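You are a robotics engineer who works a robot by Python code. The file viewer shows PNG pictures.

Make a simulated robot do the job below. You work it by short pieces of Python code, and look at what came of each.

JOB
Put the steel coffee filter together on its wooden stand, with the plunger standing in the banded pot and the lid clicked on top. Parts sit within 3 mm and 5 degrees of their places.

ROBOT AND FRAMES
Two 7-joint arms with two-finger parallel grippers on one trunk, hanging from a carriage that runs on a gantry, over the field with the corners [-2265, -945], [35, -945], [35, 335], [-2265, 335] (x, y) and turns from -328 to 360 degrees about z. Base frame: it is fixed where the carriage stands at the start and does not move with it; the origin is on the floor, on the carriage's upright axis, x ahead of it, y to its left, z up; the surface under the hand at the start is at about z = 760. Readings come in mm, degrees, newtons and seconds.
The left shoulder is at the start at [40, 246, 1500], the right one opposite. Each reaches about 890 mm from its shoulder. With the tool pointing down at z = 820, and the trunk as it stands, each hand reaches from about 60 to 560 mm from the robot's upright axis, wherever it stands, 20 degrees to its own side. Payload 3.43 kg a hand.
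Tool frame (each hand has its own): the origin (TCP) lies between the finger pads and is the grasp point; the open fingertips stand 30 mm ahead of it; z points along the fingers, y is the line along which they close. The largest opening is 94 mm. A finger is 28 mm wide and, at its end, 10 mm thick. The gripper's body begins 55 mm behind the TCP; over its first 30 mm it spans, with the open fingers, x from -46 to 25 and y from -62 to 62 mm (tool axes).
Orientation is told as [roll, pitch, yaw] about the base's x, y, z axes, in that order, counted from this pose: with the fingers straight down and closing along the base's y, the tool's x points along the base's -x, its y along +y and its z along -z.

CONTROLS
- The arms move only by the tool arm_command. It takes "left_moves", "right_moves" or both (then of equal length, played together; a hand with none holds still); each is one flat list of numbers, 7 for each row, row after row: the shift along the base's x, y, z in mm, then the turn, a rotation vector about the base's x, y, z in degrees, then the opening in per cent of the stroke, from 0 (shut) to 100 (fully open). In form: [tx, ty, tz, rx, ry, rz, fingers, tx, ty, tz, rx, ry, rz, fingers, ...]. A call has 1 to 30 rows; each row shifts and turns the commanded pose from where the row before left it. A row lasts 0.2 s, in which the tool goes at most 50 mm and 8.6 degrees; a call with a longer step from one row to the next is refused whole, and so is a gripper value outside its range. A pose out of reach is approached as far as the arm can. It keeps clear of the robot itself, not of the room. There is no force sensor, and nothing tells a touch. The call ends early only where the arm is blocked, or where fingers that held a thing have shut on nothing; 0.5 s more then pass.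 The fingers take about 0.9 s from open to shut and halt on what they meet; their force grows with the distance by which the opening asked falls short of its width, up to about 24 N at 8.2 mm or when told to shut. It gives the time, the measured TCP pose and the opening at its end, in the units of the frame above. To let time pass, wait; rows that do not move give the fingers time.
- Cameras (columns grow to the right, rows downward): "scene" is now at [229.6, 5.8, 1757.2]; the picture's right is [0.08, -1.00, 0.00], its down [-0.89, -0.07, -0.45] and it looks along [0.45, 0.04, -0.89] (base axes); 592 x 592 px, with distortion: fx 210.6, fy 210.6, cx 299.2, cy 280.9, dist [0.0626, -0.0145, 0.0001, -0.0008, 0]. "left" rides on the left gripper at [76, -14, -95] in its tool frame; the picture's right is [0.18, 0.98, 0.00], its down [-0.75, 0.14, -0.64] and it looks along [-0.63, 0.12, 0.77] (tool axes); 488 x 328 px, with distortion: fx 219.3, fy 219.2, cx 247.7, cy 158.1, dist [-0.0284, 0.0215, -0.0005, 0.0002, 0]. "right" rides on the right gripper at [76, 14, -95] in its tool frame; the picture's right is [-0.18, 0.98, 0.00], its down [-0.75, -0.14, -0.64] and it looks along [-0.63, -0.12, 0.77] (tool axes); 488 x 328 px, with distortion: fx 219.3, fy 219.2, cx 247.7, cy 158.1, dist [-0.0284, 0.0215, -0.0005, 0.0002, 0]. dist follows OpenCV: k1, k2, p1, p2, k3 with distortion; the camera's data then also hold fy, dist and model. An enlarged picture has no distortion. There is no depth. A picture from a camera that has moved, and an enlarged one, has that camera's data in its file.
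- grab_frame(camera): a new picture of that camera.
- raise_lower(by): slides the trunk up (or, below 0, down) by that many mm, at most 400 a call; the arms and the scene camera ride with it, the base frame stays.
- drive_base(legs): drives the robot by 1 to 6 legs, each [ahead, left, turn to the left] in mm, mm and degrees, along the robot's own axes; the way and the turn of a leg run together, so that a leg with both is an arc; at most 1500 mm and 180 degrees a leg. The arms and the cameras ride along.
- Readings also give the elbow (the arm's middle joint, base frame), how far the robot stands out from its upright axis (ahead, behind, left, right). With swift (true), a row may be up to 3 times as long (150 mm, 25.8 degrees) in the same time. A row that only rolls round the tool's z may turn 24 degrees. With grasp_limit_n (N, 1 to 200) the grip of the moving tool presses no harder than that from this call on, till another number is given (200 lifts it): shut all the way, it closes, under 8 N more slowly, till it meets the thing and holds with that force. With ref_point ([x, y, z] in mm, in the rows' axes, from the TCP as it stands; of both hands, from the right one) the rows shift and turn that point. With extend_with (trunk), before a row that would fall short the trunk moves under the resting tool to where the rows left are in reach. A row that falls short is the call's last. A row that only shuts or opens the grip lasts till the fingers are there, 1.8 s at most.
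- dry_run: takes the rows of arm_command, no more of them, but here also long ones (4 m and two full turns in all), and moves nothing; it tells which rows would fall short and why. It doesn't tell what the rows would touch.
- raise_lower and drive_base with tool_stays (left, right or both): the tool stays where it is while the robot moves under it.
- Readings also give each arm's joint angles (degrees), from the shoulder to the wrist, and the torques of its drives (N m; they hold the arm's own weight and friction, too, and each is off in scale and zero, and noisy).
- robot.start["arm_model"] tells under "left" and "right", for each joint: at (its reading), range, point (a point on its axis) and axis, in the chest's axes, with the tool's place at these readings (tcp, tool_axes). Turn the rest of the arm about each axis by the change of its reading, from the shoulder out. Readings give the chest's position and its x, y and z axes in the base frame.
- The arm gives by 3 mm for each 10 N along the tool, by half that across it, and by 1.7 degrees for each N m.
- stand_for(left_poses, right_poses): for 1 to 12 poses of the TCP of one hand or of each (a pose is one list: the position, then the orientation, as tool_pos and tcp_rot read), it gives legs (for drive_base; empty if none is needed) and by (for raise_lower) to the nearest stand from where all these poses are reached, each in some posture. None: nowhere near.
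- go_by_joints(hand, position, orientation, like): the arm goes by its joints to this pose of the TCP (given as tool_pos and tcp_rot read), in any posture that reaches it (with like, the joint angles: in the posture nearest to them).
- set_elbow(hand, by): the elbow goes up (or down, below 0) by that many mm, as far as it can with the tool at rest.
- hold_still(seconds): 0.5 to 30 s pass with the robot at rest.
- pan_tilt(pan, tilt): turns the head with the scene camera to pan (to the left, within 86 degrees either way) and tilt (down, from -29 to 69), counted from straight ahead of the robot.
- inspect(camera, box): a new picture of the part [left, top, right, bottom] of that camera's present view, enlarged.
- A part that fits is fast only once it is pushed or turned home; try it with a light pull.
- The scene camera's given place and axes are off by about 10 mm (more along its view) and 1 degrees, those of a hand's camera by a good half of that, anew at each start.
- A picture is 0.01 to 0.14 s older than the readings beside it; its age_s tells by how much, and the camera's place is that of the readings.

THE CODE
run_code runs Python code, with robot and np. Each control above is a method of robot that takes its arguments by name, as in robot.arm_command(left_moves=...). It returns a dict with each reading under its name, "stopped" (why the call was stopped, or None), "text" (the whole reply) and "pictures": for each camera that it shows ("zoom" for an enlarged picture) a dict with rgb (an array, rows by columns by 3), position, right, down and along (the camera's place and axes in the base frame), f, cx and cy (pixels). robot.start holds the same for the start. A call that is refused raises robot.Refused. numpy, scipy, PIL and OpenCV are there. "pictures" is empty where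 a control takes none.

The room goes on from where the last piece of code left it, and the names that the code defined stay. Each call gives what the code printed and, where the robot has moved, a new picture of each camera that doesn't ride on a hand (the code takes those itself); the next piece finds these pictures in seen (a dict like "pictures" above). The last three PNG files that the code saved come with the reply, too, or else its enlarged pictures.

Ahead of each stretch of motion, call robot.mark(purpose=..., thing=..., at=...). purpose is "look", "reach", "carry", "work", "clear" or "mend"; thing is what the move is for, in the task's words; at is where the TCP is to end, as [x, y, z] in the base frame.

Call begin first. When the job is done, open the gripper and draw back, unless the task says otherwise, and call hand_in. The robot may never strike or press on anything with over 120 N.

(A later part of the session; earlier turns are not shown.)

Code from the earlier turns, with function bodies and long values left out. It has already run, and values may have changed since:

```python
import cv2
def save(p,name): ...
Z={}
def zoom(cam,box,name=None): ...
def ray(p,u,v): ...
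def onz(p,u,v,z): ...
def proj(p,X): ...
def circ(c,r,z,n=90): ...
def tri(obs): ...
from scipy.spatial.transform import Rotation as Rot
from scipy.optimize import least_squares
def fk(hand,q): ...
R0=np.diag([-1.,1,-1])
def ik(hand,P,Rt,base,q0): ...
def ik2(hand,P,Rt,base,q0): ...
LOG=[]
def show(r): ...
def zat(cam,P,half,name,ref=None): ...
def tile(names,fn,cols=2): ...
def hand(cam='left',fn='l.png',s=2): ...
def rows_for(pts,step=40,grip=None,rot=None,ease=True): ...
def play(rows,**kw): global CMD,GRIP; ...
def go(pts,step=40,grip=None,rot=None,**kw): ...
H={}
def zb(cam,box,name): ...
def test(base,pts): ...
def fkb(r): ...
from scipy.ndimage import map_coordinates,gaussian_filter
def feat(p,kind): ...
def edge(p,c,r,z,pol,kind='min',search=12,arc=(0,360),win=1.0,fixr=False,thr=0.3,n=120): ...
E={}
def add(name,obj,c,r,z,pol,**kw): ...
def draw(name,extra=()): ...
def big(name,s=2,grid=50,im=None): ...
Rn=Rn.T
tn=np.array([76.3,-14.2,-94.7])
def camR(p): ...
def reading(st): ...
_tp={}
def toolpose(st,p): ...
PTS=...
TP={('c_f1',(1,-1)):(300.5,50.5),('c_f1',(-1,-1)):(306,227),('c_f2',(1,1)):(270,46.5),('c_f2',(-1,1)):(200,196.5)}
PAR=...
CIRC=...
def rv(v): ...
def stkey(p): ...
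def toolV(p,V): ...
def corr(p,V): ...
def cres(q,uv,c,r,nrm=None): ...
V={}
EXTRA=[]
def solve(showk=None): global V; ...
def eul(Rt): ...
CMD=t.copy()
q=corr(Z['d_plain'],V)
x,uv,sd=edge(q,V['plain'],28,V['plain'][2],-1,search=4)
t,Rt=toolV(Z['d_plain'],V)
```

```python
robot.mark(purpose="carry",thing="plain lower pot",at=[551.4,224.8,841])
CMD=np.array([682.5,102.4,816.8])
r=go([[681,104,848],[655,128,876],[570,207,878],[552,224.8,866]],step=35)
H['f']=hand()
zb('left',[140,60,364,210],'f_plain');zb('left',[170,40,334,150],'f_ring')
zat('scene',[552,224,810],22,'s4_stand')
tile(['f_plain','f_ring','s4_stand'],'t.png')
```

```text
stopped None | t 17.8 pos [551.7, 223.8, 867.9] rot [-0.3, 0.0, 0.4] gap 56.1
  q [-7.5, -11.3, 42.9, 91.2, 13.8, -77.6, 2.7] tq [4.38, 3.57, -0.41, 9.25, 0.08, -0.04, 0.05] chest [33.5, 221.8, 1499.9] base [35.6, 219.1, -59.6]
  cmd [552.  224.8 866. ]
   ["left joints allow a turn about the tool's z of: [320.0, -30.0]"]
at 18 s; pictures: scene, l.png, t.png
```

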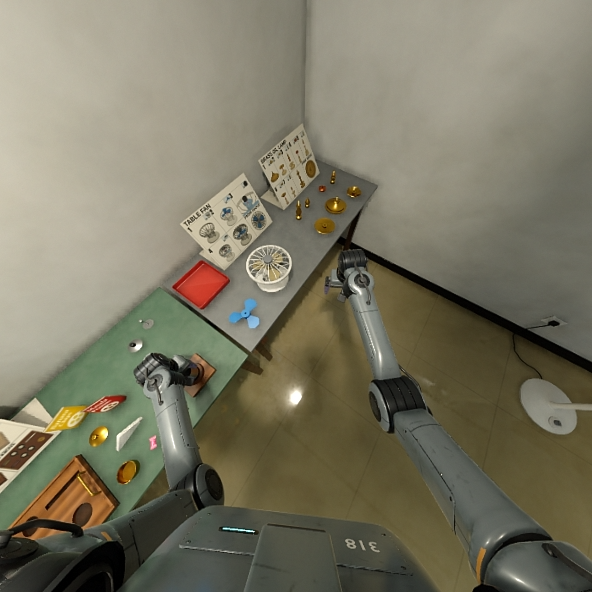

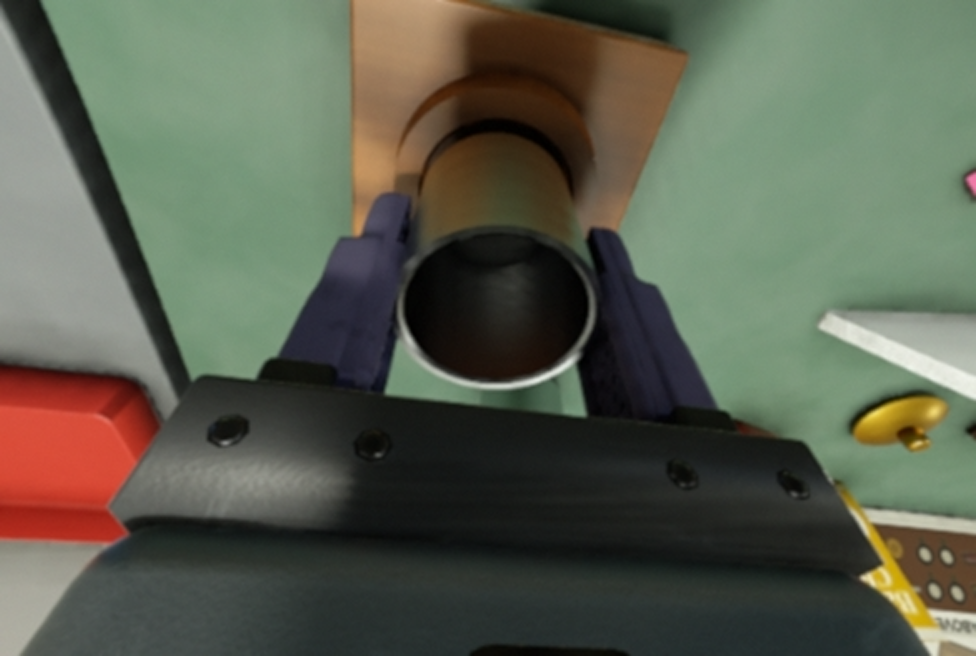

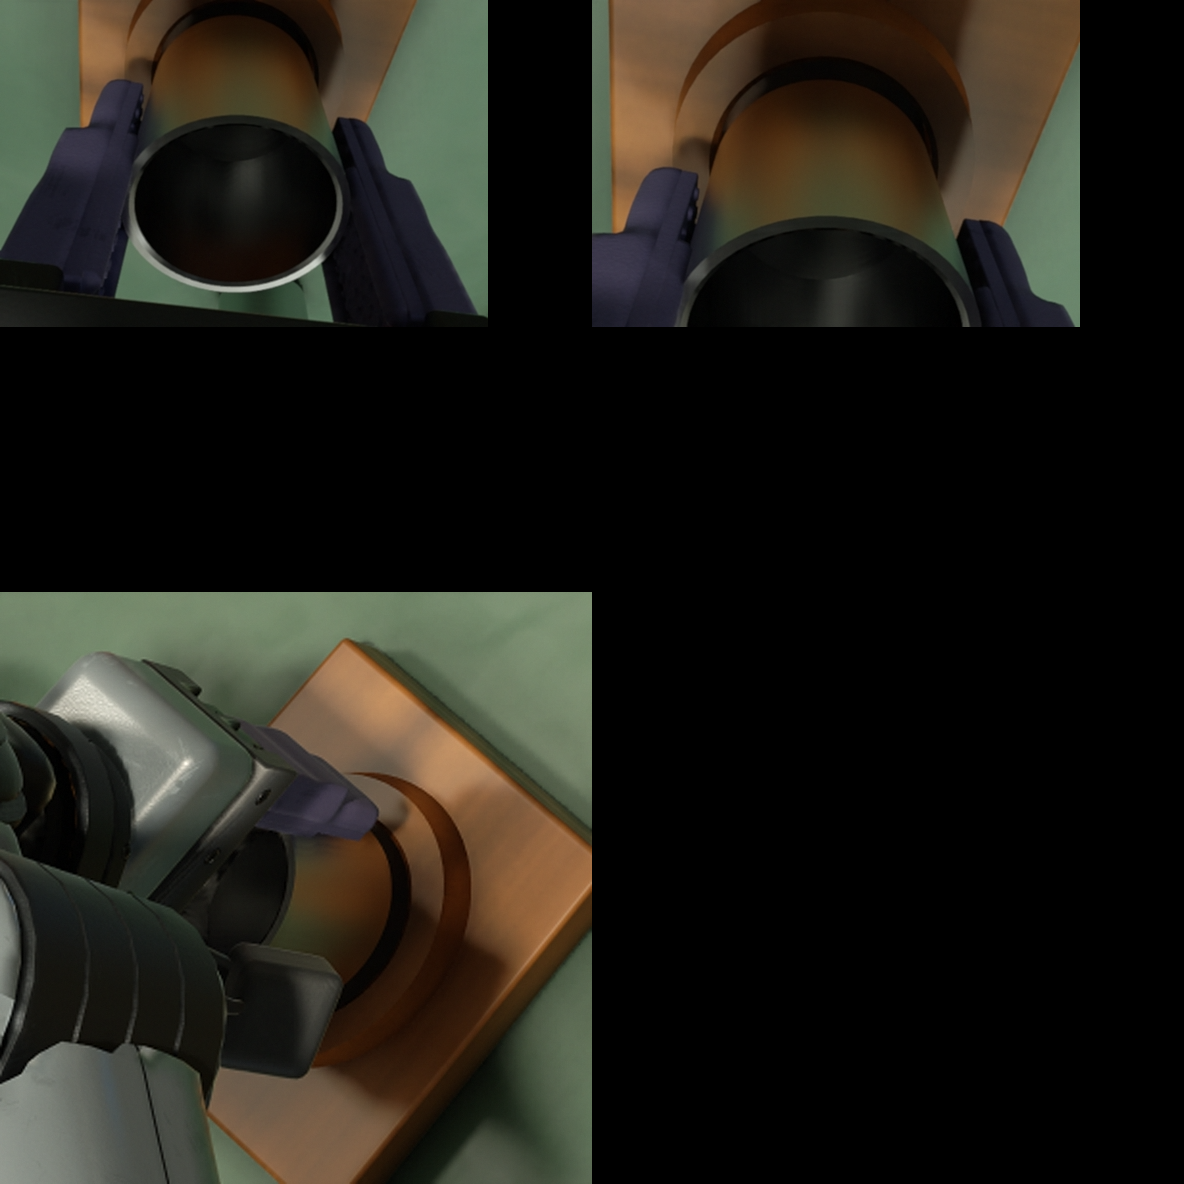

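```python
def addc(name,obj,c,r,pol,**kw):
    kw.setdefault('search',3);kw.setdefault('fixr',True)
    x,uv,sd=edge(corr(Z[name],V),c,r,c[2],pol,**kw);E[(name,obj)]=uv;print(name,obj,x,len(uv),round(sd,3));return x
t,Rt=toolV(Z['f_ring'],V);print(t,eul(Rt))
hb=t+[-1.5,0,-58];ht=t+[-1.5,0,8]
addc('f_ring','ringin',V['ringin'],30.5,1,kind='r',arc=(110,255))
addc('f_ring','h1b',hb,28,-1,kind='r',arc=(115,245))
addc('f_plain','h1t',ht,28,-1,kind='min',arc=(-110,50))
addc('s4_stand','ringin',V['ringin'],30.5,1,kind='r',arc=(160,280))
addc('s4_stand','h1b',hb,28,-1,kind='r',arc=(160,265))
PTS[('f_ring','c1')]=None;del PTS[('f_ring','c1')]
PAR['h1b']=(hb,[20]*3);PAR['h1t']=(ht,[20]*3);PAR['R']=([28.05],[0.05])
CIRC['h1b']=lambda V:(V['h1b'],V['R'][0]);CIRC['h1t']=lambda V:(V['h1t'],V['R'][0])
def intool(name,X,W):
    t,Rt=toolV(Z[name],W);return Rt.T@(X-t)
EXTRA.append(lambda W:np.r_[(W['h1t'][2]-W['h1b'][2]-W['plain'][2]+W['ztab'][0])/0.5,intool('f_ring',W['h1t'],W)[1]/0.3,(W['h1t'][:2]-W['h1b'][:2])/0.8])
solve()
print(intool('f_ring',V['h1t'],V),intool('f_ring',V['h1b'],V),toolV(Z['f_ring'],V)[0],V['ringin']-V['h1b'])
tile([draw('f_plain'),draw('f_ring'),draw('s4_stand')],'t.png',3)
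```

```text
[551.44 224.37 867.07] [-0.2  -0.01  0.35]
f_ring ringin [551.17 224.6   30.5 ] 120 0.05
f_ring h1b [551.06 224.19  28.  ] 116 0.077
f_plain h1t [549.69 224.17  28.  ] 90 0.083
s4_stand ringin [551.65 224.35  30.5 ] 102 0.088
s4_stand h1b [551.48 223.71  28.  ] 112 0.072
  res l_stand c1 [-1.15  0.22]
plain [682.28 101.81 824.33] +- [0.69 0.3  1.19]
band [710.1  273.22 835.83] +- [0.72 0.36 1.21]
ringin [551.18 224.97 799.44] +- [0.67 0.29 1.25]
R [28.01] +- [0.04]
Rring [30.45] +- [0.06]
c1 [491.87 284.47] +- [0.71 0.42]
c2 [610.57 283.9 ] +- [0.74 0.43]
c3 [609.97 165.74] +- [0.72 0.37]
c4 [492.18 165.22] +- [0.68 0.37]
ztop [782.48] +- [1.27]
ztab [759.12] +- [1.36]
fing [13.57 47.27 29.74] +- [0.15 0.38 0.67]
cam_left [-1.63 -0.71 -1.05 -0.12  0.38  0.35] +- [0.67 0.26 1.16 0.08 0.08 0.08]
cam_right [-2.82 -3.91  4.77  0.03 -0.38 -0.2 ] +- [1.34 1.76 1.84 0.2  0.27 0.31]
cam_scene [ 0.37  4.06  4.41  0.21 -0.12  0.34] +- [2.03 2.5  3.1  0.14 0.13 0.12]
f_left [0.12] +- [0.]
f_right [0.06] +- [0.]
f_scene [-0.] +- [0.]
h1b [551.25 224.55 808.79] +- [0.67 0.29 1.31]
h1t [550.77 224.57 873.91] +- [0.82 0.28 1.26]
[ 0.78 -0.14 -7.12] [ 0.33  0.05 57.99] [551.56 224.69 866.79] [-0.07  0.42 -9.35]
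at 18 s; pictures: t.png
```

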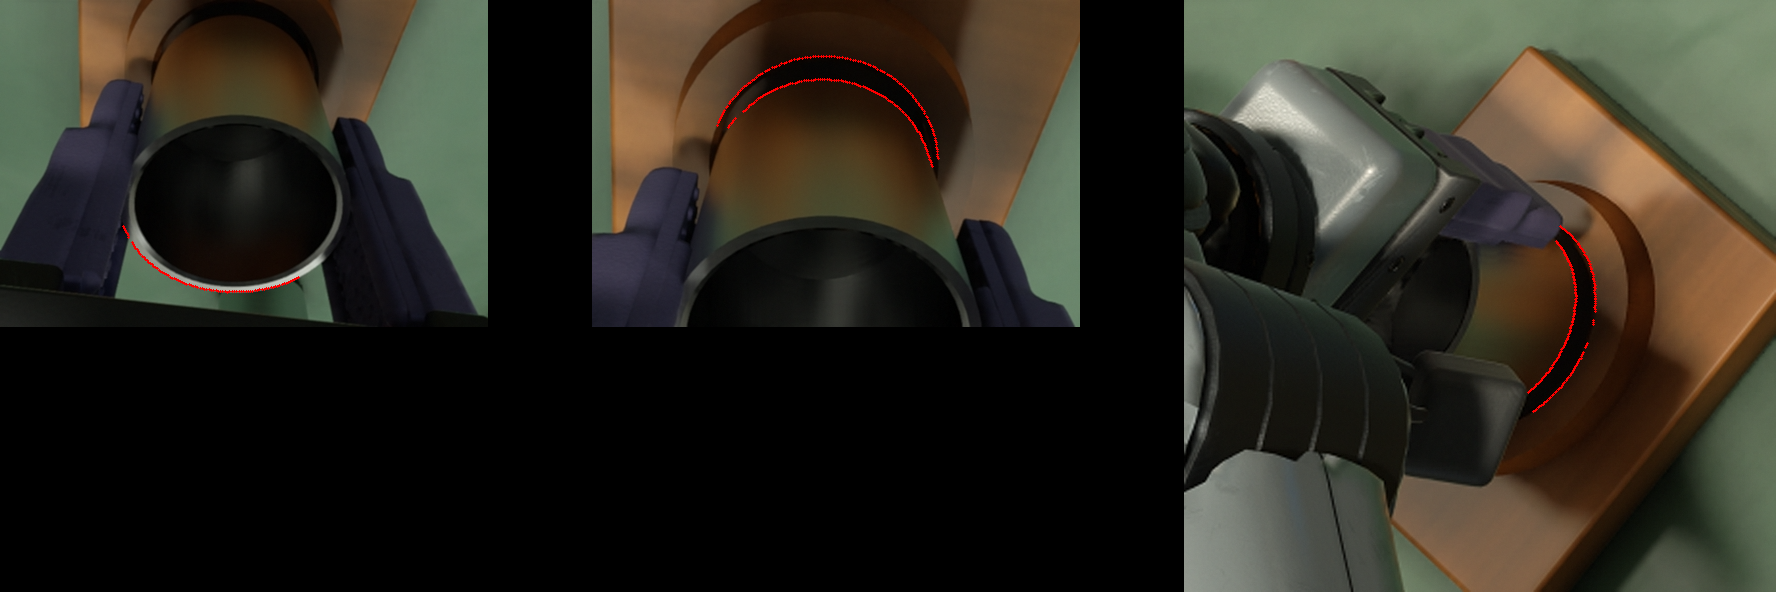

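```python
def zscan(name,c,r,zs,pol,kind,arc,d=0.4):
    q=corr(Z[name],V);g=feat(q,kind);a=np.radians(np.linspace(*arc,60));cs=np.stack([np.cos(a),np.sin(a),0*a],1);out=[]
    for z in zs:
        f=lambda rr:map_coordinates(g,proj(q,np.r_[c[0],c[1],z]+rr*cs)[:,::-1].T,order=1,mode='nearest')
        out.append((pol*(f(r+d)-f(r-d))).mean())
    out=np.array(out);return round(float(zs[out.argmax()]),1),round(float(out.max()),1)
zs=np.arange(770,795,0.2)
for n in ('stand','s1_stand','s3_stand','a_ring'): print(n,zscan(n,V['ringin'],29,zs,-1,'r',(-20,70)))
for n in ('stand','s1_stand','s3_stand'):
    x,uv,sd=edge(corr(Z[n],V),V['ringin'],40.5,V['ringin'][2],-1,kind='b',search=1,arc=(140,280));print(n,x,zscan(n,x,x[2],zs,1,'b',(150,270)))
zs=np.arange(750,775,0.2)
for n in ('plain','s1_plain','s2_plain'): print(n,zscan(n,V['plain'],28,zs,1,'gray',(130,250)))
for n in ('band','s1_band','a_band','c_band'): print(n,zscan(n,V['band'],28,zs,-1,'gray',(190,270)),zscan(n,V['band'],28,np.arange(790,830,.2),-1,'rg',(150,260)),zscan(n,V['band'],28,np.arange(790,830,.2),1,'rg',(150,260)))
```

```text
stand (783.4, 30.2)
s1_stand (783.4, 32.8)
s3_stand (783.4, 33.9)
a_ring (772.2, 20.3)
stand [551.24 225.01  39.99] (777.2, 28.6)
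s1_stand [551.26 224.97  40.1 ] (778.0, 26.5)
s3_stand [551.21 224.99  40.05] (777.4, 3.8)
plain (758.0, 10.0)
s1_plain (758.0, 12.0)
s2_plain (758.2, 14.1)
band (765.8, 37.2) (803.4, 24.9) (817.4, 24.5)
s1_band (765.6, 39.0) (803.4, 25.7) (817.4, 25.2)
a_band (765.6, 17.6) (803.8, 22.5) (817.6, 22.2)
c_band (765.8, 24.0) (803.8, 22.5) (817.6, 16.4)
at 18 s; pictures: none, as the robot has not moved
```

```python
r=play([[0,0.4,-6,0,0,0,0],[0,0,-7,0,0,0,0],[0,0,-7,0,0,0,0],[0,0,-4.5,0,0,0,0],[0,0,-2.5,0,0,0,0]])
zb('left',[140,60,364,210],'g_plain');zb('left',[170,40,334,150],'g_ring');zat('scene',[552,224,810],22,'s5_stand')
t,Rt=toolV(Z['g_ring'],V);print(t,eul(Rt))
addc('g_ring','ringin',V['ringin'],30.5,1,kind='r',arc=(125,235));del E[('g_ring','ringin')]
x=addc('g_plain','tmp',t+[-.8,0,7.1],28,-1,kind='min',arc=(-110,50));del E[('g_plain','tmp')];print(x[:2]-t[:2])
tile(['g_plain','g_ring','s5_stand'],'t.png',3)
```

```text
stopped None | t 19.0 pos [551.5, 225.2, 844.1] rot [-0.3, 0.2, 0.4] gap 56.1
  q [-5.8, -11.0, 44.7, 85.9, 12.5, -73.9, 2.5] tq [3.9, 3.31, 0.55, 5.58, -0.11, 0.91, -0.01] chest [33.5, 221.9, 1500.2] base [35.5, 219.1, -59.6]
  cmd [552.  225.2 839. ]
   ["left joints allow a turn about the tool's z of: [320.0, -30.0]"]
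[551.91 224.62 843.64] [-0.18  0.23  0.33]
g_ring ringin [550.94 224.54  30.5 ] 120 0.051
g_plain tmp [551.1  224.47  28.  ] 89 0.081
[-0.8  -0.15]
at 19 s; pictures: scene, t.png
```

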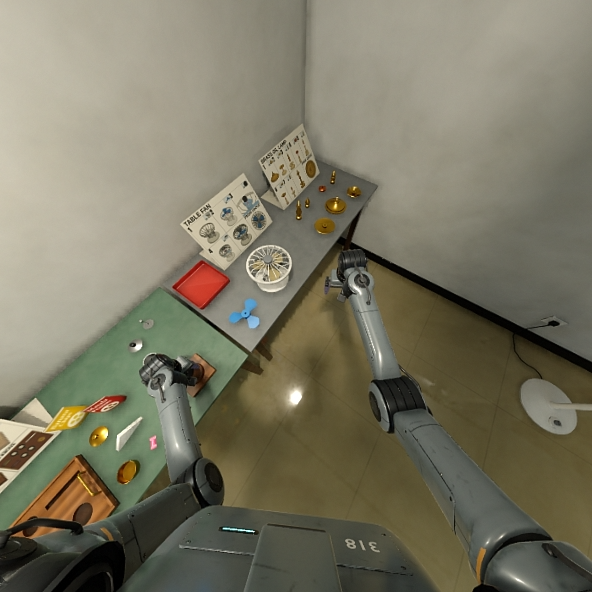

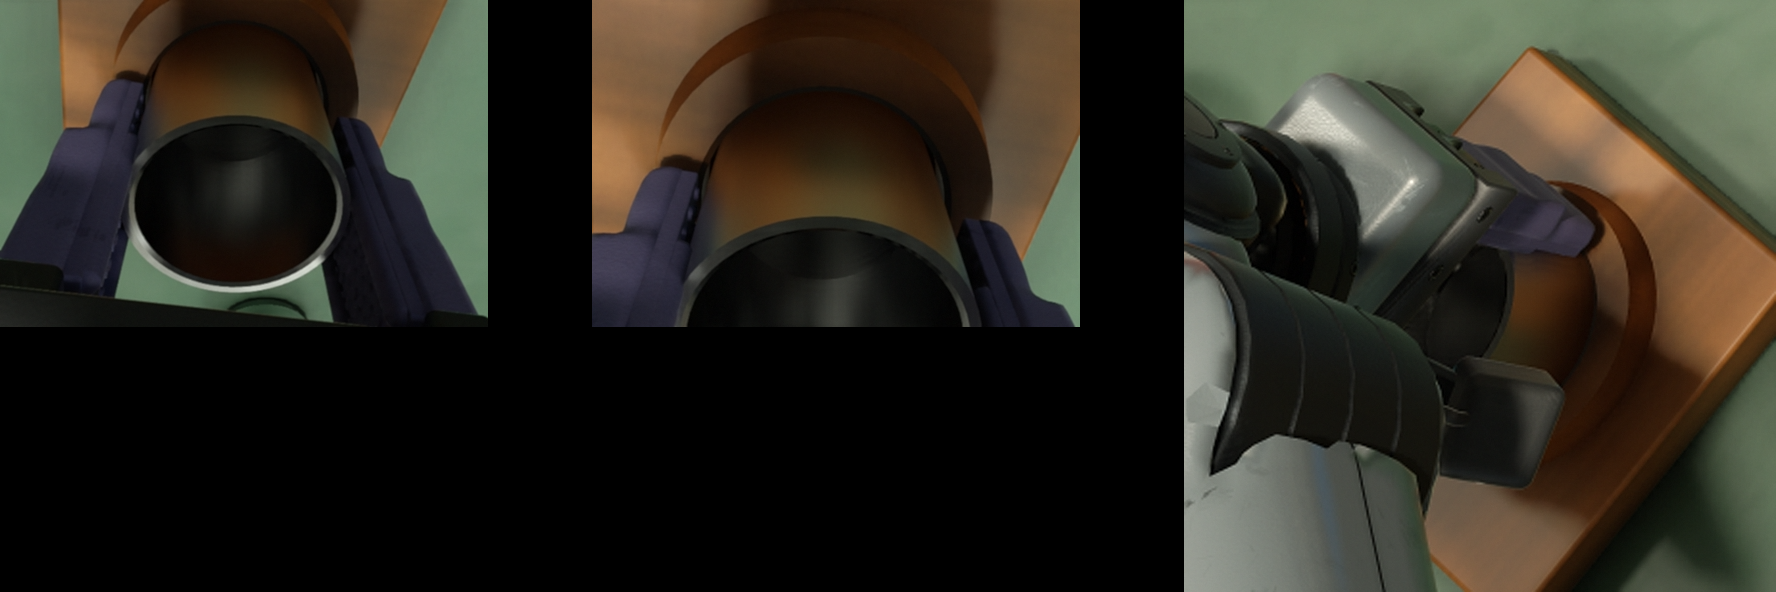

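```python
def gam(im,g=0.5): return (255*(im/255.)**g).astype(np.uint8)
def overlay(name,circles,g=0.5,s=2,n=48):
    q=corr(Z[name],V);im=cv2.resize(gam(q['rgb'],g),None,fx=s,fy=s,interpolation=cv2.INTER_CUBIC)
    for c,r,col in circles:
        for u,v in proj(q,circ(c,r,c[2],n)): cv2.circle(im,(int(round((u+.5)*s-.5)),int(round((v+.5)*s-.5))),1,col,-1)
    return im
c=V['ringin']
tile([overlay('a_ring',[(c-[0,0,14],29,(0,255,0))],0.4),overlay('s3_stand',[(c-[0,0,14],29,(0,255,0)),(c-[0,0,14],40,(0,255,255))],0.5)[250:1000,250:1000]],'t.png',2)
```

```text
at 19 s; pictures: t.png
```

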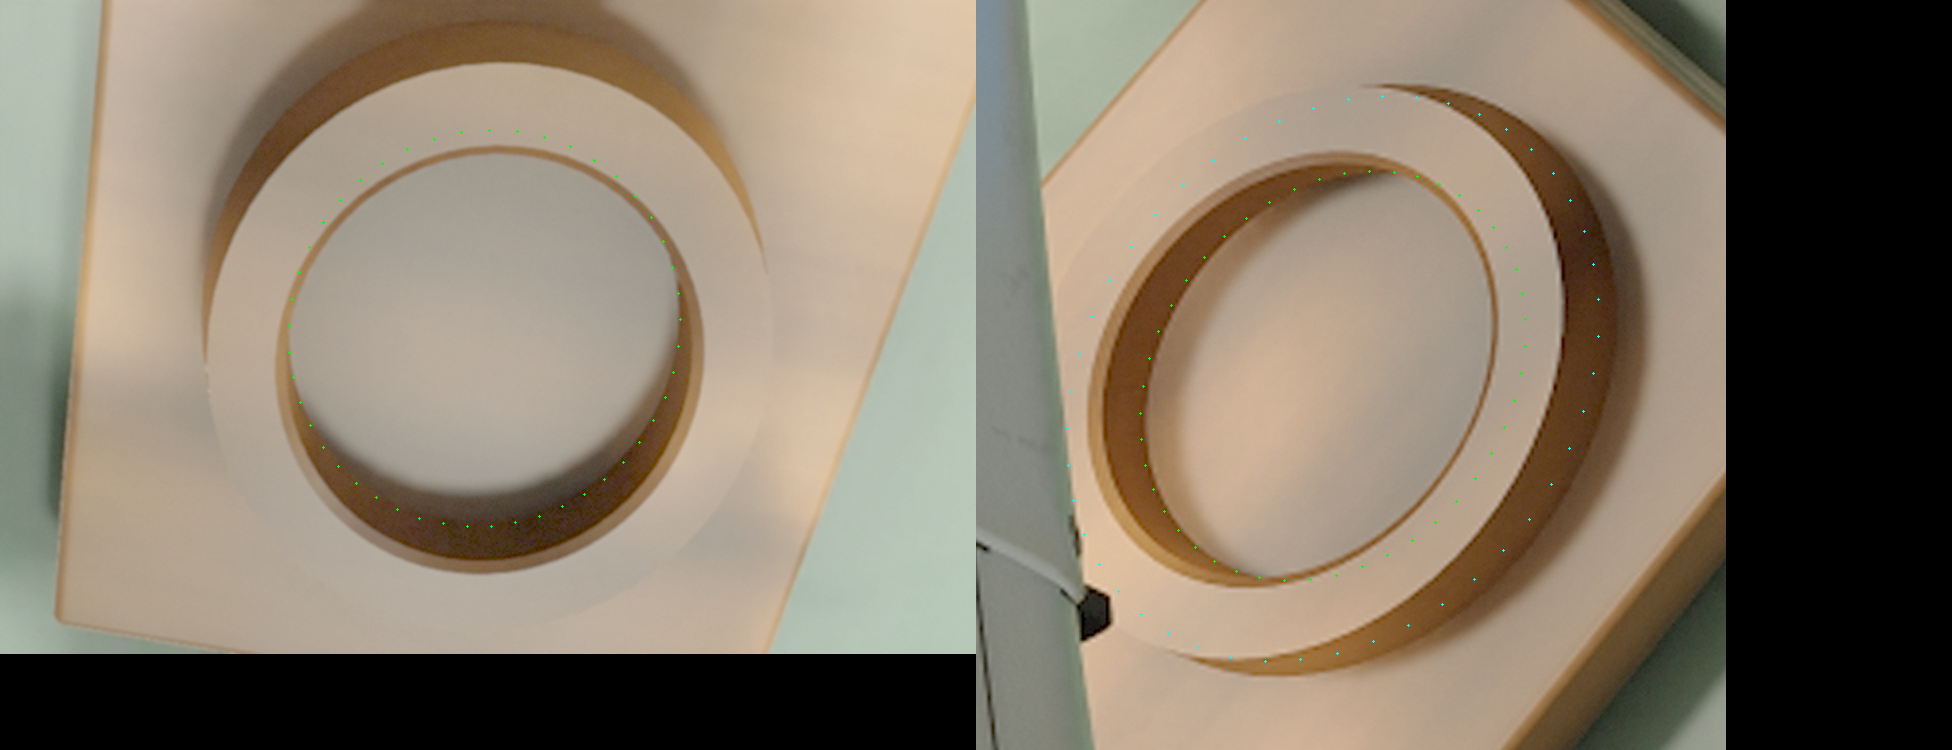

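```python
q=corr(Z['a_ring'],V)
x1,uv1,_=edge(q,c,28.8,c[2]-2,-1,kind='b',search=1,arc=(120,260))
x2,uv2,_=edge(q,c,28.8,c[2]-2,1,kind='r',search=0.5,arc=(-70,70),win=0.6,fixr=True)
uv=np.vstack([uv1,uv2]);s=least_squares(lambda y:cres(q,uv,np.r_[c[:2],y[0]],y[1]),[797,28.8]);print(x1,x2,s.x,s.fun.std(),c)
rb=s.x[1]
zs=np.arange(778,795,0.1)
for n in ('stand','s1_stand','s3_stand'): print(n,zscan(n,V['ringin'],rb,zs,-1,'b',(-20,70),d=0.2))
print(zscan('a_ring',V['ringin'],rb,zs,-1,'b',(-60,60),d=0.2))
print(fkb(LOG[-1]),fkb(LOG[-2]),fkb(LOG[-3]))
```

```text
[551.37 225.05  29.11] [551.55 225.02  28.8 ] [797.68  29.  ] 0.06262725199475959 [551.18 224.97 799.44]
stand (783.4, 14.2)
s1_stand (783.4, 14.1)
s3_stand (783.5, 13.8)
(783.0, 2.1)
(array([550.88, 224.72, 843.17]), array([-0.15,  0.29,  0.29])) (array([551.5 , 224.06, 867.35]), array([-0.14, -0.02,  0.33])) (array([682.33, 101.49, 817.58]), array([-0.16,  0.1 ,  0.29]))
at 19 s; pictures: none, as the robot has not moved
```

```python
robot.mark(purpose="clear",thing="plain lower pot",at=[556,226,892])
r=play([[0,0,3,0,0,0,82]]+[[0,0,0,0,0,0,82]])
robot.mark(purpose="reach",thing="banded pot",at=[710.1,273.2,828])
r=go([[553,225,872],[575,228,897],[680,265,893],[707,273,875],[710.3,273,855],[710.3,273,828]],step=35)
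zb('left',[140,60,364,210],'h_band');zat('scene',[552,224,820],22,'s6_stand')
t,Rt=toolV(Z['h_band'],V);print(t,eul(Rt))
x=addc('h_band','band',V['band'],28,-1,kind='min',arc=(-110,50));print(x[:2]-t[:2])
x=addc('s6_stand','plain2',V['ringin']+[0,0,50.5],28,-1,kind='min')
tile([draw('h_band'),draw('s6_stand')],'t.png')
```

```text
stopped None | t 20.0 pos [553.4, 225.2, 843.0] rot [-0.2, 0.1, -0.2] gap 77.3
  q [-5.8, -10.9, 44.8, 85.7, 12.2, -73.7, 2.2] tq [4.14, 2.68, -0.5, 9.2, -0.01, 0.09, 0.03] chest [33.6, 221.8, 1499.8] base [35.6, 219.1, -59.6]
  cmd [552.  225.2 842. ]
   ["left joints allow a turn about the tool's z of: [320.0, -30.0]"]
stopped None | t 22.3 pos [710.0, 272.2, 826.2] rot [-0.2, 0.1, -0.2] gap 77.3
  q [11.0, 11.9, 55.8, 51.7, 6.0, -67.7, -2.5] tq [8.09, 10.79, 0.12, 8.76, -0.06, 0.13, 0.07] chest [33.5, 221.8, 1499.9] base [35.6, 219.1, -59.6]
  cmd [710.3 273.  828. ]
   ["left joints allow a turn about the tool's z of: [350.0, -290.0]"]
[709.77 272.12 826.9 ] [-0.22  0.15 -0.21]
h_band band [711.07 273.31  28.  ] 112 0.109
[1.3  1.18]
s6_stand plain2 [552.03 224.83  28.  ] 112 0.07
at 22 s; pictures: scene, t.png
```

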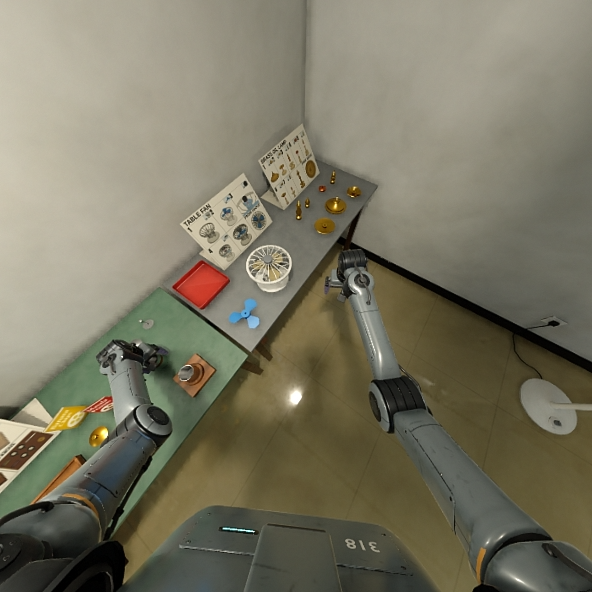

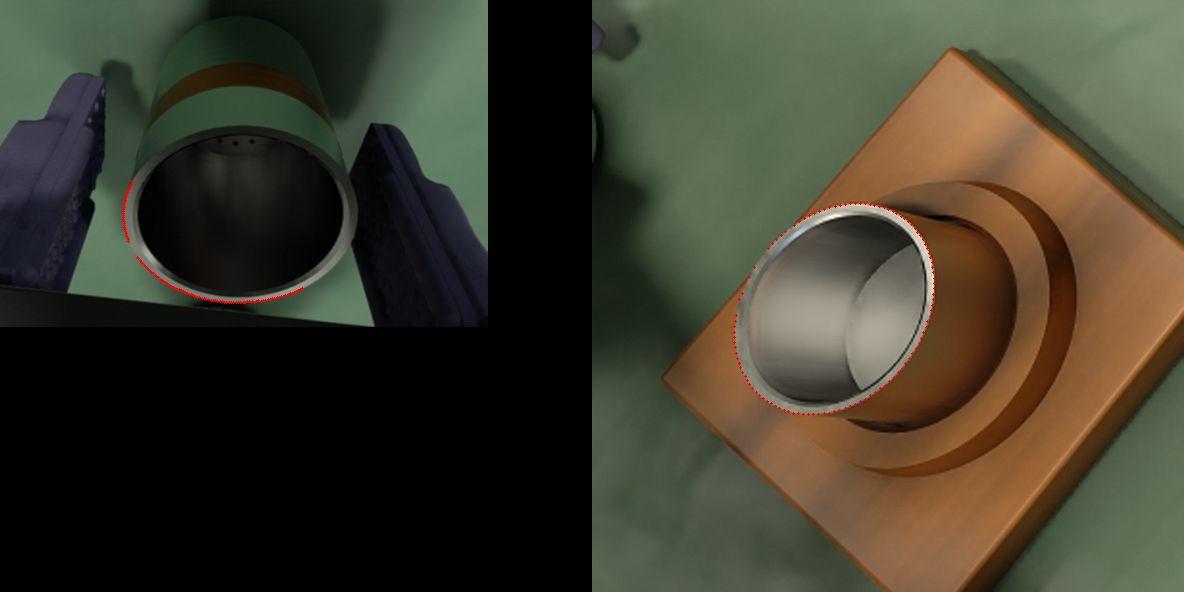

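```python
r=play([[0.7,1.0,0,0,0,0,0],[0,0,0,0,0,0,0]])
zb('left',[140,60,364,210],'i_band')
assert 54<r['left_finger_gap']<58
robot.mark(purpose="carry",thing="banded pot",at=[551.6,224.9,911])
r=go([[710,273.5,870],[694,268,920],[655,256,940],[570,230,938],[551.8,225.2,925]],step=35)
zb('left',[140,60,364,210],'j_band');zb('left',[185,45,319,135],'j_ring');zat('scene',[552,224,840],22,'s7_stand')
tile(['i_band','j_band',gam(Z['j_ring']['rgb'],0.7),'s7_stand'],'t.png')
```

```text
stopped None | t 23.5 pos [711.0, 272.5, 827.0] rot [-0.3, 0.2, 0.1] gap 56.2
  q [11.1, 12.1, 55.9, 51.5, 6.2, -67.8, -2.4] tq [7.89, 10.81, 0.08, 8.76, -0.06, 0.0, 0.03] chest [33.6, 221.8, 1499.8] base [35.6, 219.1, -59.6]
  cmd [711. 274. 828.]
   ["left joints allow a turn about the tool's z of: [350.0, -290.0]"]
stopped None | t 25.8 pos [550.7, 226.8, 924.9] rot [-0.2, 0.0, 0.0] gap 56.1
  q [-11.3, -10.8, 39.8, 102.7, 13.9, -86.9, 5.1] tq [4.35, 3.22, 0.42, 9.85, -0.06, -0.01, 0.01] chest [33.6, 221.8, 1499.9] base [35.6, 219.1, -59.6]
  cmd [551.8 225.2 925. ]
   ["left joints allow a turn about the tool's z of: [320.0, -230.0]"]
at 26 s; pictures: scene, t.png
```

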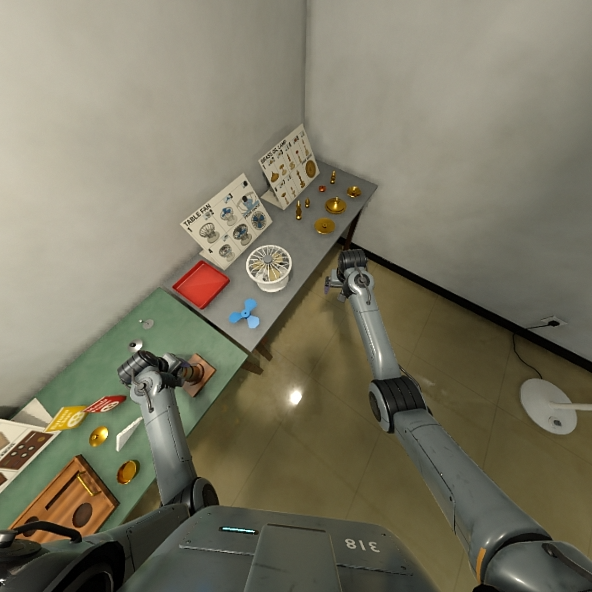

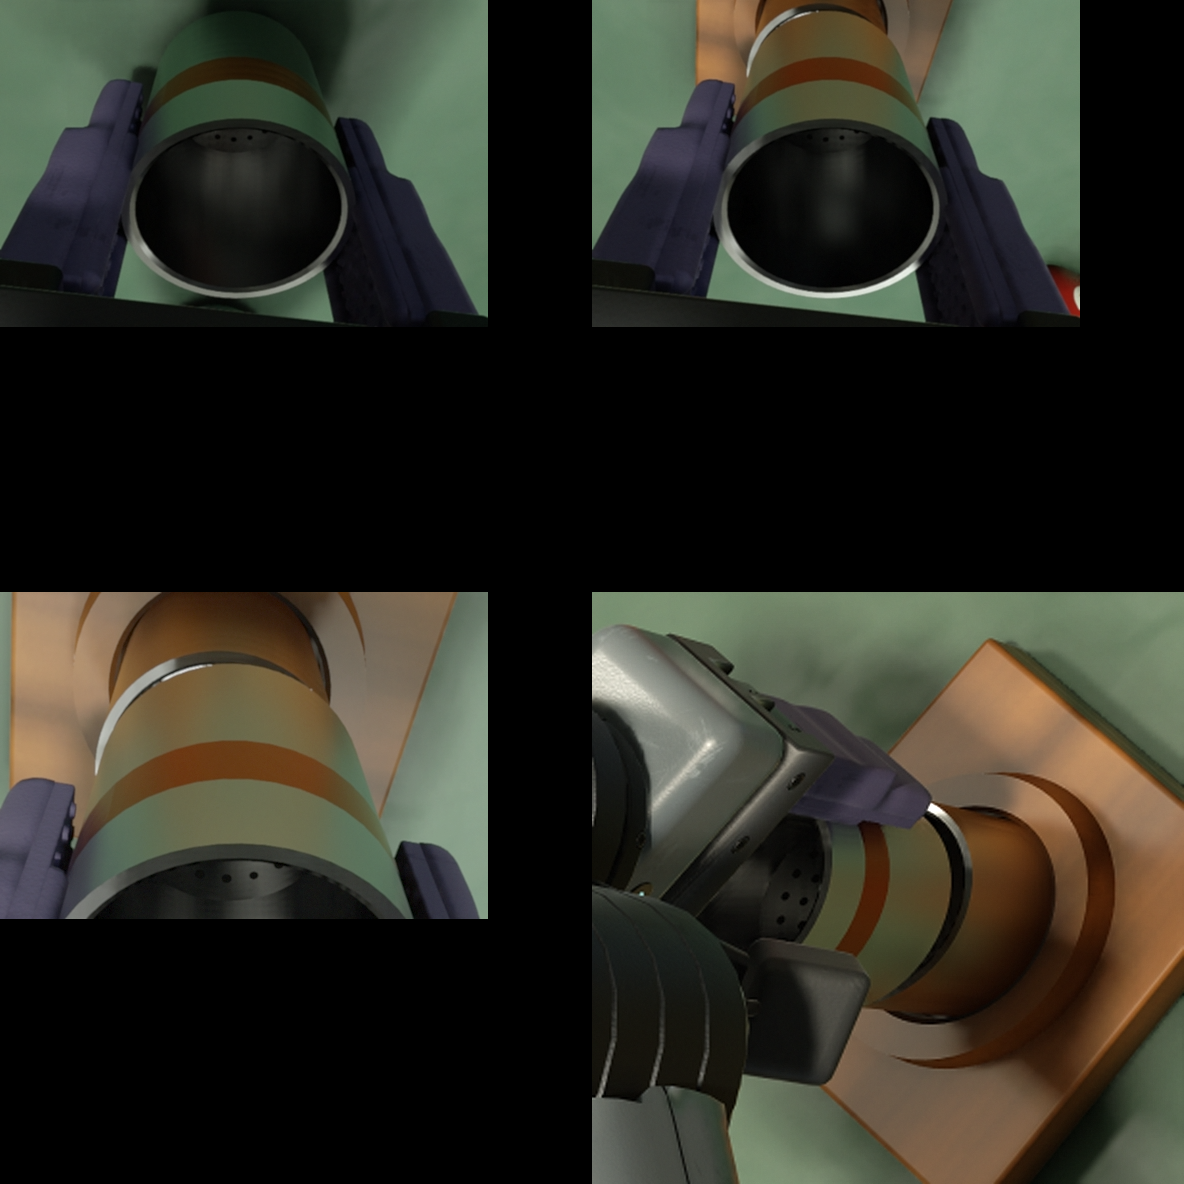

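```python
t,Rt=toolV(Z['j_ring'],V);print(t,eul(Rt))
hb=t+[0.3,0,-61];ht=t+[0.3,0,9];p2=V['ringin']+[0.5,0,50.8]
addc('j_band','h2t',ht,28,-1,kind='min',arc=(-100,50))
addc('j_ring','h2b',hb,28,-1,kind='r',arc=(125,200),search=2)
addc('j_ring','h2m1',hb+[0,0,38],28,-1,kind='rg',arc=(125,245),search=2)
addc('j_ring','h2m2',hb+[0,0,52],28,1,kind='rg',arc=(125,245),search=2)
addc('j_ring','plain2',p2,28,1,kind='rg',arc=(140,250),search=2)
addc('j_ring','ringin',V['ringin'],30.5,1,kind='r',arc=(100,270),search=2)
addc('s7_stand','plain2',p2,28,1,kind='rg',arc=(150,265),search=2)
addc('s7_stand','h2b',hb,28,-1,kind='r',arc=(150,250),search=2)
addc('s7_stand','ringin',V['ringin'],30.5,1,kind='b',arc=(130,290),search=2)
addc('s6_stand','ringin',V['ringin'],30.5,1,kind='b',arc=(130,290),search=2)
PAR['h2b']=(hb,[20]*3);PAR['h2t']=(ht,[20]*3);PAR['plain2']=(p2,[20]*3);PAR['bandz']=([38,52,28.1],[0.3,0.3,0.3])
for k in ('h2b','h2t','plain2'): CIRC[k]=(lambda k:lambda V:(V[k],V['R'][0]))(k)
CIRC['h2m1']=lambda V:(V['h2b']+(V['h2t']-V['h2b'])*V['bandz'][0]/70,V['bandz'][2])
CIRC['h2m2']=lambda V:(V['h2b']+(V['h2t']-V['h2b'])*V['bandz'][1]/70,V['bandz'][2])
EXTRA.append(lambda W:np.r_[(W['h2t'][2]-W['h2b'][2]-70)/0.3,intool('j_ring',W['h2t'],W)[1]/0.3,(W['h2t'][:2]-W['h2b'][:2])/0.8,(W['plain2'][:2]-W['ringin'][:2])/0.7])
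solve(['h2b','h2t','plain2','ringin','cam_left','bandz','band','plain','ztab'])
print(intool('j_ring',V['h2t'],V),intool('j_ring',V['h2b'],V),toolV(Z['j_ring'],V)[0],V['plain2']-V['h2b'])
tile([draw('j_band'),draw('j_ring'),draw('s7_stand')],'t.png',3)
```

```text
[550.89 226.78 925.31] [-0.19 -0.05  0.08]
j_band h2t [550.31 227.18  28.  ] 110 0.08
j_ring h2b [550.16 227.05  28.  ] 82 0.053
j_ring h2m1 [549.89 227.21  28.  ] 106 0.039
j_ring h2m2 [549.78 227.25  28.  ] 118 0.049
j_ring plain2 [552.3  225.12  28.  ] 108 0.063
j_ring ringin [551.47 224.99  30.5 ] 74 0.057
s7_stand plain2 [552.53 224.75  28.  ] 93 0.082
s7_stand h2b [550.42 226.5   28.  ] 110 0.057
s7_stand ringin [551.91 224.84  30.5 ] 70 0.081
s6_stand ringin [551.18 224.77  30.5 ] 120 0.078
  res l_stand c1 [-1.17  0.24]
plain [682.15 101.85 824.71] +- [0.64 0.27 1.14]
band [709.88 273.15 836.49] +- [0.65 0.28 1.13]
ringin [551.01 225.   800.03] +- [0.61 0.25 1.17]
ztab [759.64] +- [1.3]
cam_left [-1.39 -0.95 -1.28 -0.16  0.43  0.39] +- [0.62 0.22 1.11 0.07 0.07 0.07]
h2b [549.66 226.91 864.82] +- [0.61 0.27 1.2 ]
h2t [549.29 226.94 934.84] +- [0.69 0.26 1.17]
plain2 [551.76 225.06 850.87] +- [0.62 0.25 1.21]
bandz [38.01 51.89 28.12] +- [0.18 0.18 0.12]
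[ 1.41  0.28 -9.82] [ 1.1   0.41 60.21] [550.71 226.64 925.02] [  2.11  -1.85 -13.94]
at 26 s; pictures: t.png
```

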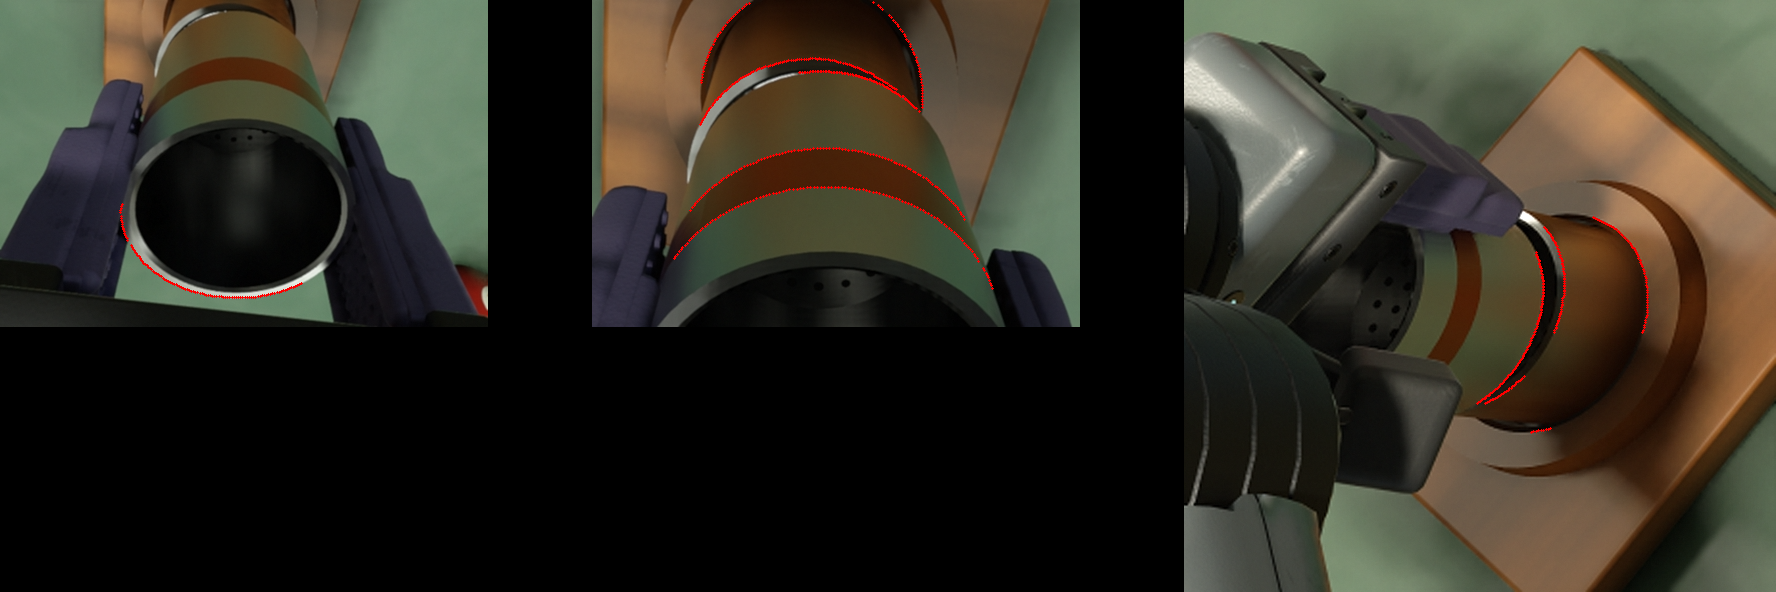

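```python
def meas(name,c,r,pol,**kw):
    kw.setdefault('search',2.5);kw.setdefault('fixr',True)
    x,uv,sd=edge(corr(Z[name],V),c,r,c[2],pol,**kw);return x[:2],len(uv),round(sd,3)
r=play([[1.8,-1.85,-3.5,0,0,0,0]])
zb('left',[185,45,319,135],'k_ring')
t,Rt=toolV(Z['k_ring'],V);hb=t+Rt@intool('j_ring',V['h2b'],V)
m=meas('k_ring',V['plain2'],28,1,kind='rg',arc=(140,250));print(t,hb,m)
d=m[0]-hb[:2];print('offset',d)
if np.linalg.norm(d)<1.2:
    dz=V['plain2'][2]-hb[2]
    r=play([[0.5*d[0],0.5*d[1],dz*0.35,0,0,0,0],[0,0,dz*0.35,0,0,0,0],[0,0,dz*0.3,0,0,0,0],[0,0,-3,0,0,0,0]])
    zb('left',[140,60,364,210],'l_band');zb('left',[185,45,319,135],'l_ring');zat('scene',[552,224,840],22,'s8_stand')
    t,Rt=toolV(Z['l_ring'],V);print(t,t+Rt@intool('j_ring',V['h2b'],V))
    tile([gam(Z['k_ring']['rgb'],0.7),'l_band',gam(Z['l_ring']['rgb'],0.7),'s8_stand'],'t.png')
```

```text
stopped None | t 26.2 pos [552.5, 224.2, 921.6] rot [-0.2, 0.1, 0.0] gap 56.1
  q [-10.8, -10.5, 39.6, 101.7, 13.9, -86.5, 5.3] tq [3.96, 3.34, 0.29, 10.08, 0.05, 0.12, 0.07] chest [33.6, 221.7, 1499.8] base [35.6, 219.1, -59.6]
  cmd [553.6  223.35 921.5 ]
   ["left joints allow a turn about the tool's z of: [320.0, -160.0]"]
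[552.56 223.63 921.48] [551.44 223.79 861.27] (array([551.37, 224.92]), 120, np.float64(0.044))
offset [-0.06  1.13]
stopped None | t 27.2 pos [553.2, 224.7, 911.1] rot [-0.1, 0.1, 0.2] gap 56.1
  q [-10.2, -10.6, 40.1, 99.6, 13.7, -84.9, 5.1] tq [3.75, 2.15, 0.19, 7.02, -0.09, 0.51, 0.02] chest [33.7, 221.9, 1500.0] base [35.5, 219.1, -59.6]
  cmd [553.57 223.91 908.1 ]
   ["left joints allow a turn about the tool's z of: [320.0, -120.0]"]
[553.15 223.92 910.86] [551.94 224.19 850.66]
at 27 s; pictures: scene, t.png
```

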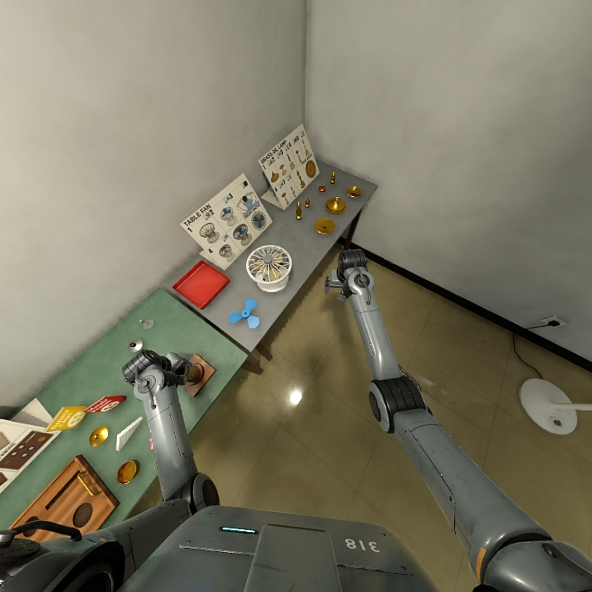

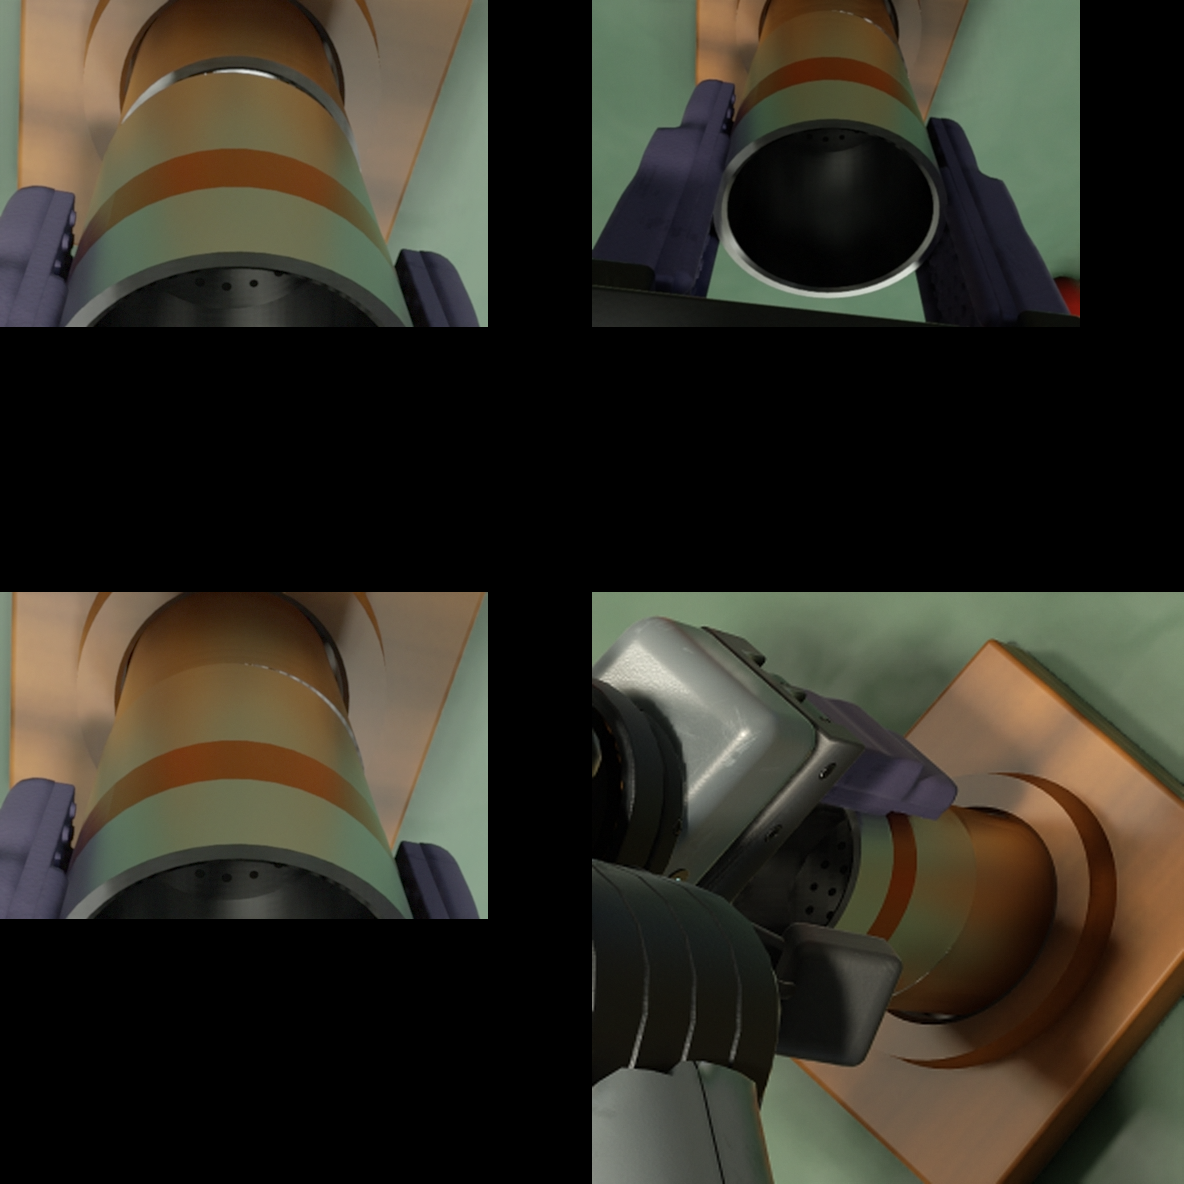

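```python
zat('scene',[895,197,785],14,'s8_pl')
PAR['disc']=([896,197,762],[20,20,20]);PAR['Rdisc']=([23],[3]);CIRC['disc']=lambda V:(V['disc'],V['Rdisc'][0])
PAR['lid']=([855,287,770],[20,20,20]);PAR['Rlid']=([29],[3]);CIRC['lid']=lambda V:(V['lid'],V['Rlid'][0])
for n in ('lidpl','s1_lidpl','s2_lidpl','s8_pl'): addc(n,'disc',np.array([896,197,762]),23,-1,kind='rg',search=8,fixr=False)
for n in ('lidpl','s1_lidpl','s3_lid','r_lid'): addc(n,'lid',np.array([855,287,770]),29,-1,kind='rg',search=8,fixr=False)
addc('r_lid','disc',np.array([896,197,762]),23,-1,kind='rg',search=8,arc=(0,180))
solve(['disc','Rdisc','lid','Rlid','ztab','cam_left'])
tile([draw(n) for n in ('s8_pl','s3_lid','r_lid')],'t.png',3)
tile([overlay('r_lid',[],0.7,4)[500:1000,1150:1850],overlay('s8_pl',[],0.9,2)[300:900,250:950]],'t2.png',2)
```

```text
lidpl disc [896.39 197.89  22.99] 111 0.113
s1_lidpl disc [896.66 198.09  22.97] 112 0.106
s2_lidpl disc [896.05 198.06  22.98] 115 0.097
s8_pl disc [896.33 197.84  22.97] 116 0.092
lidpl lid [856.81 288.54  28.89] 105 0.115
s1_lidpl lid [857.1  288.55  28.87] 116 0.124
s3_lid lid [856.59 288.74  28.9 ] 117 0.106
r_lid lid [854.6  285.83  28.77] 71 0.143
r_lid disc [895.31 197.47  23.  ] 66 0.151
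  res l_stand c1 [-1.15  0.23]
ztab [759.58] +- [1.28]
cam_left [-1.45 -0.95 -1.31 -0.14  0.44  0.38] +- [0.61 0.22 1.09 0.07 0.07 0.07]
disc [897.42 198.21 760.25] +- [1.13 0.5  1.54]
Rdisc [23.] +- [0.05]
lid [859.25 289.66 765.97] +- [1.03 0.52 1.45]
Rlid [29.03] +- [0.05]
at 27 s; pictures: t.png, t2.png
```

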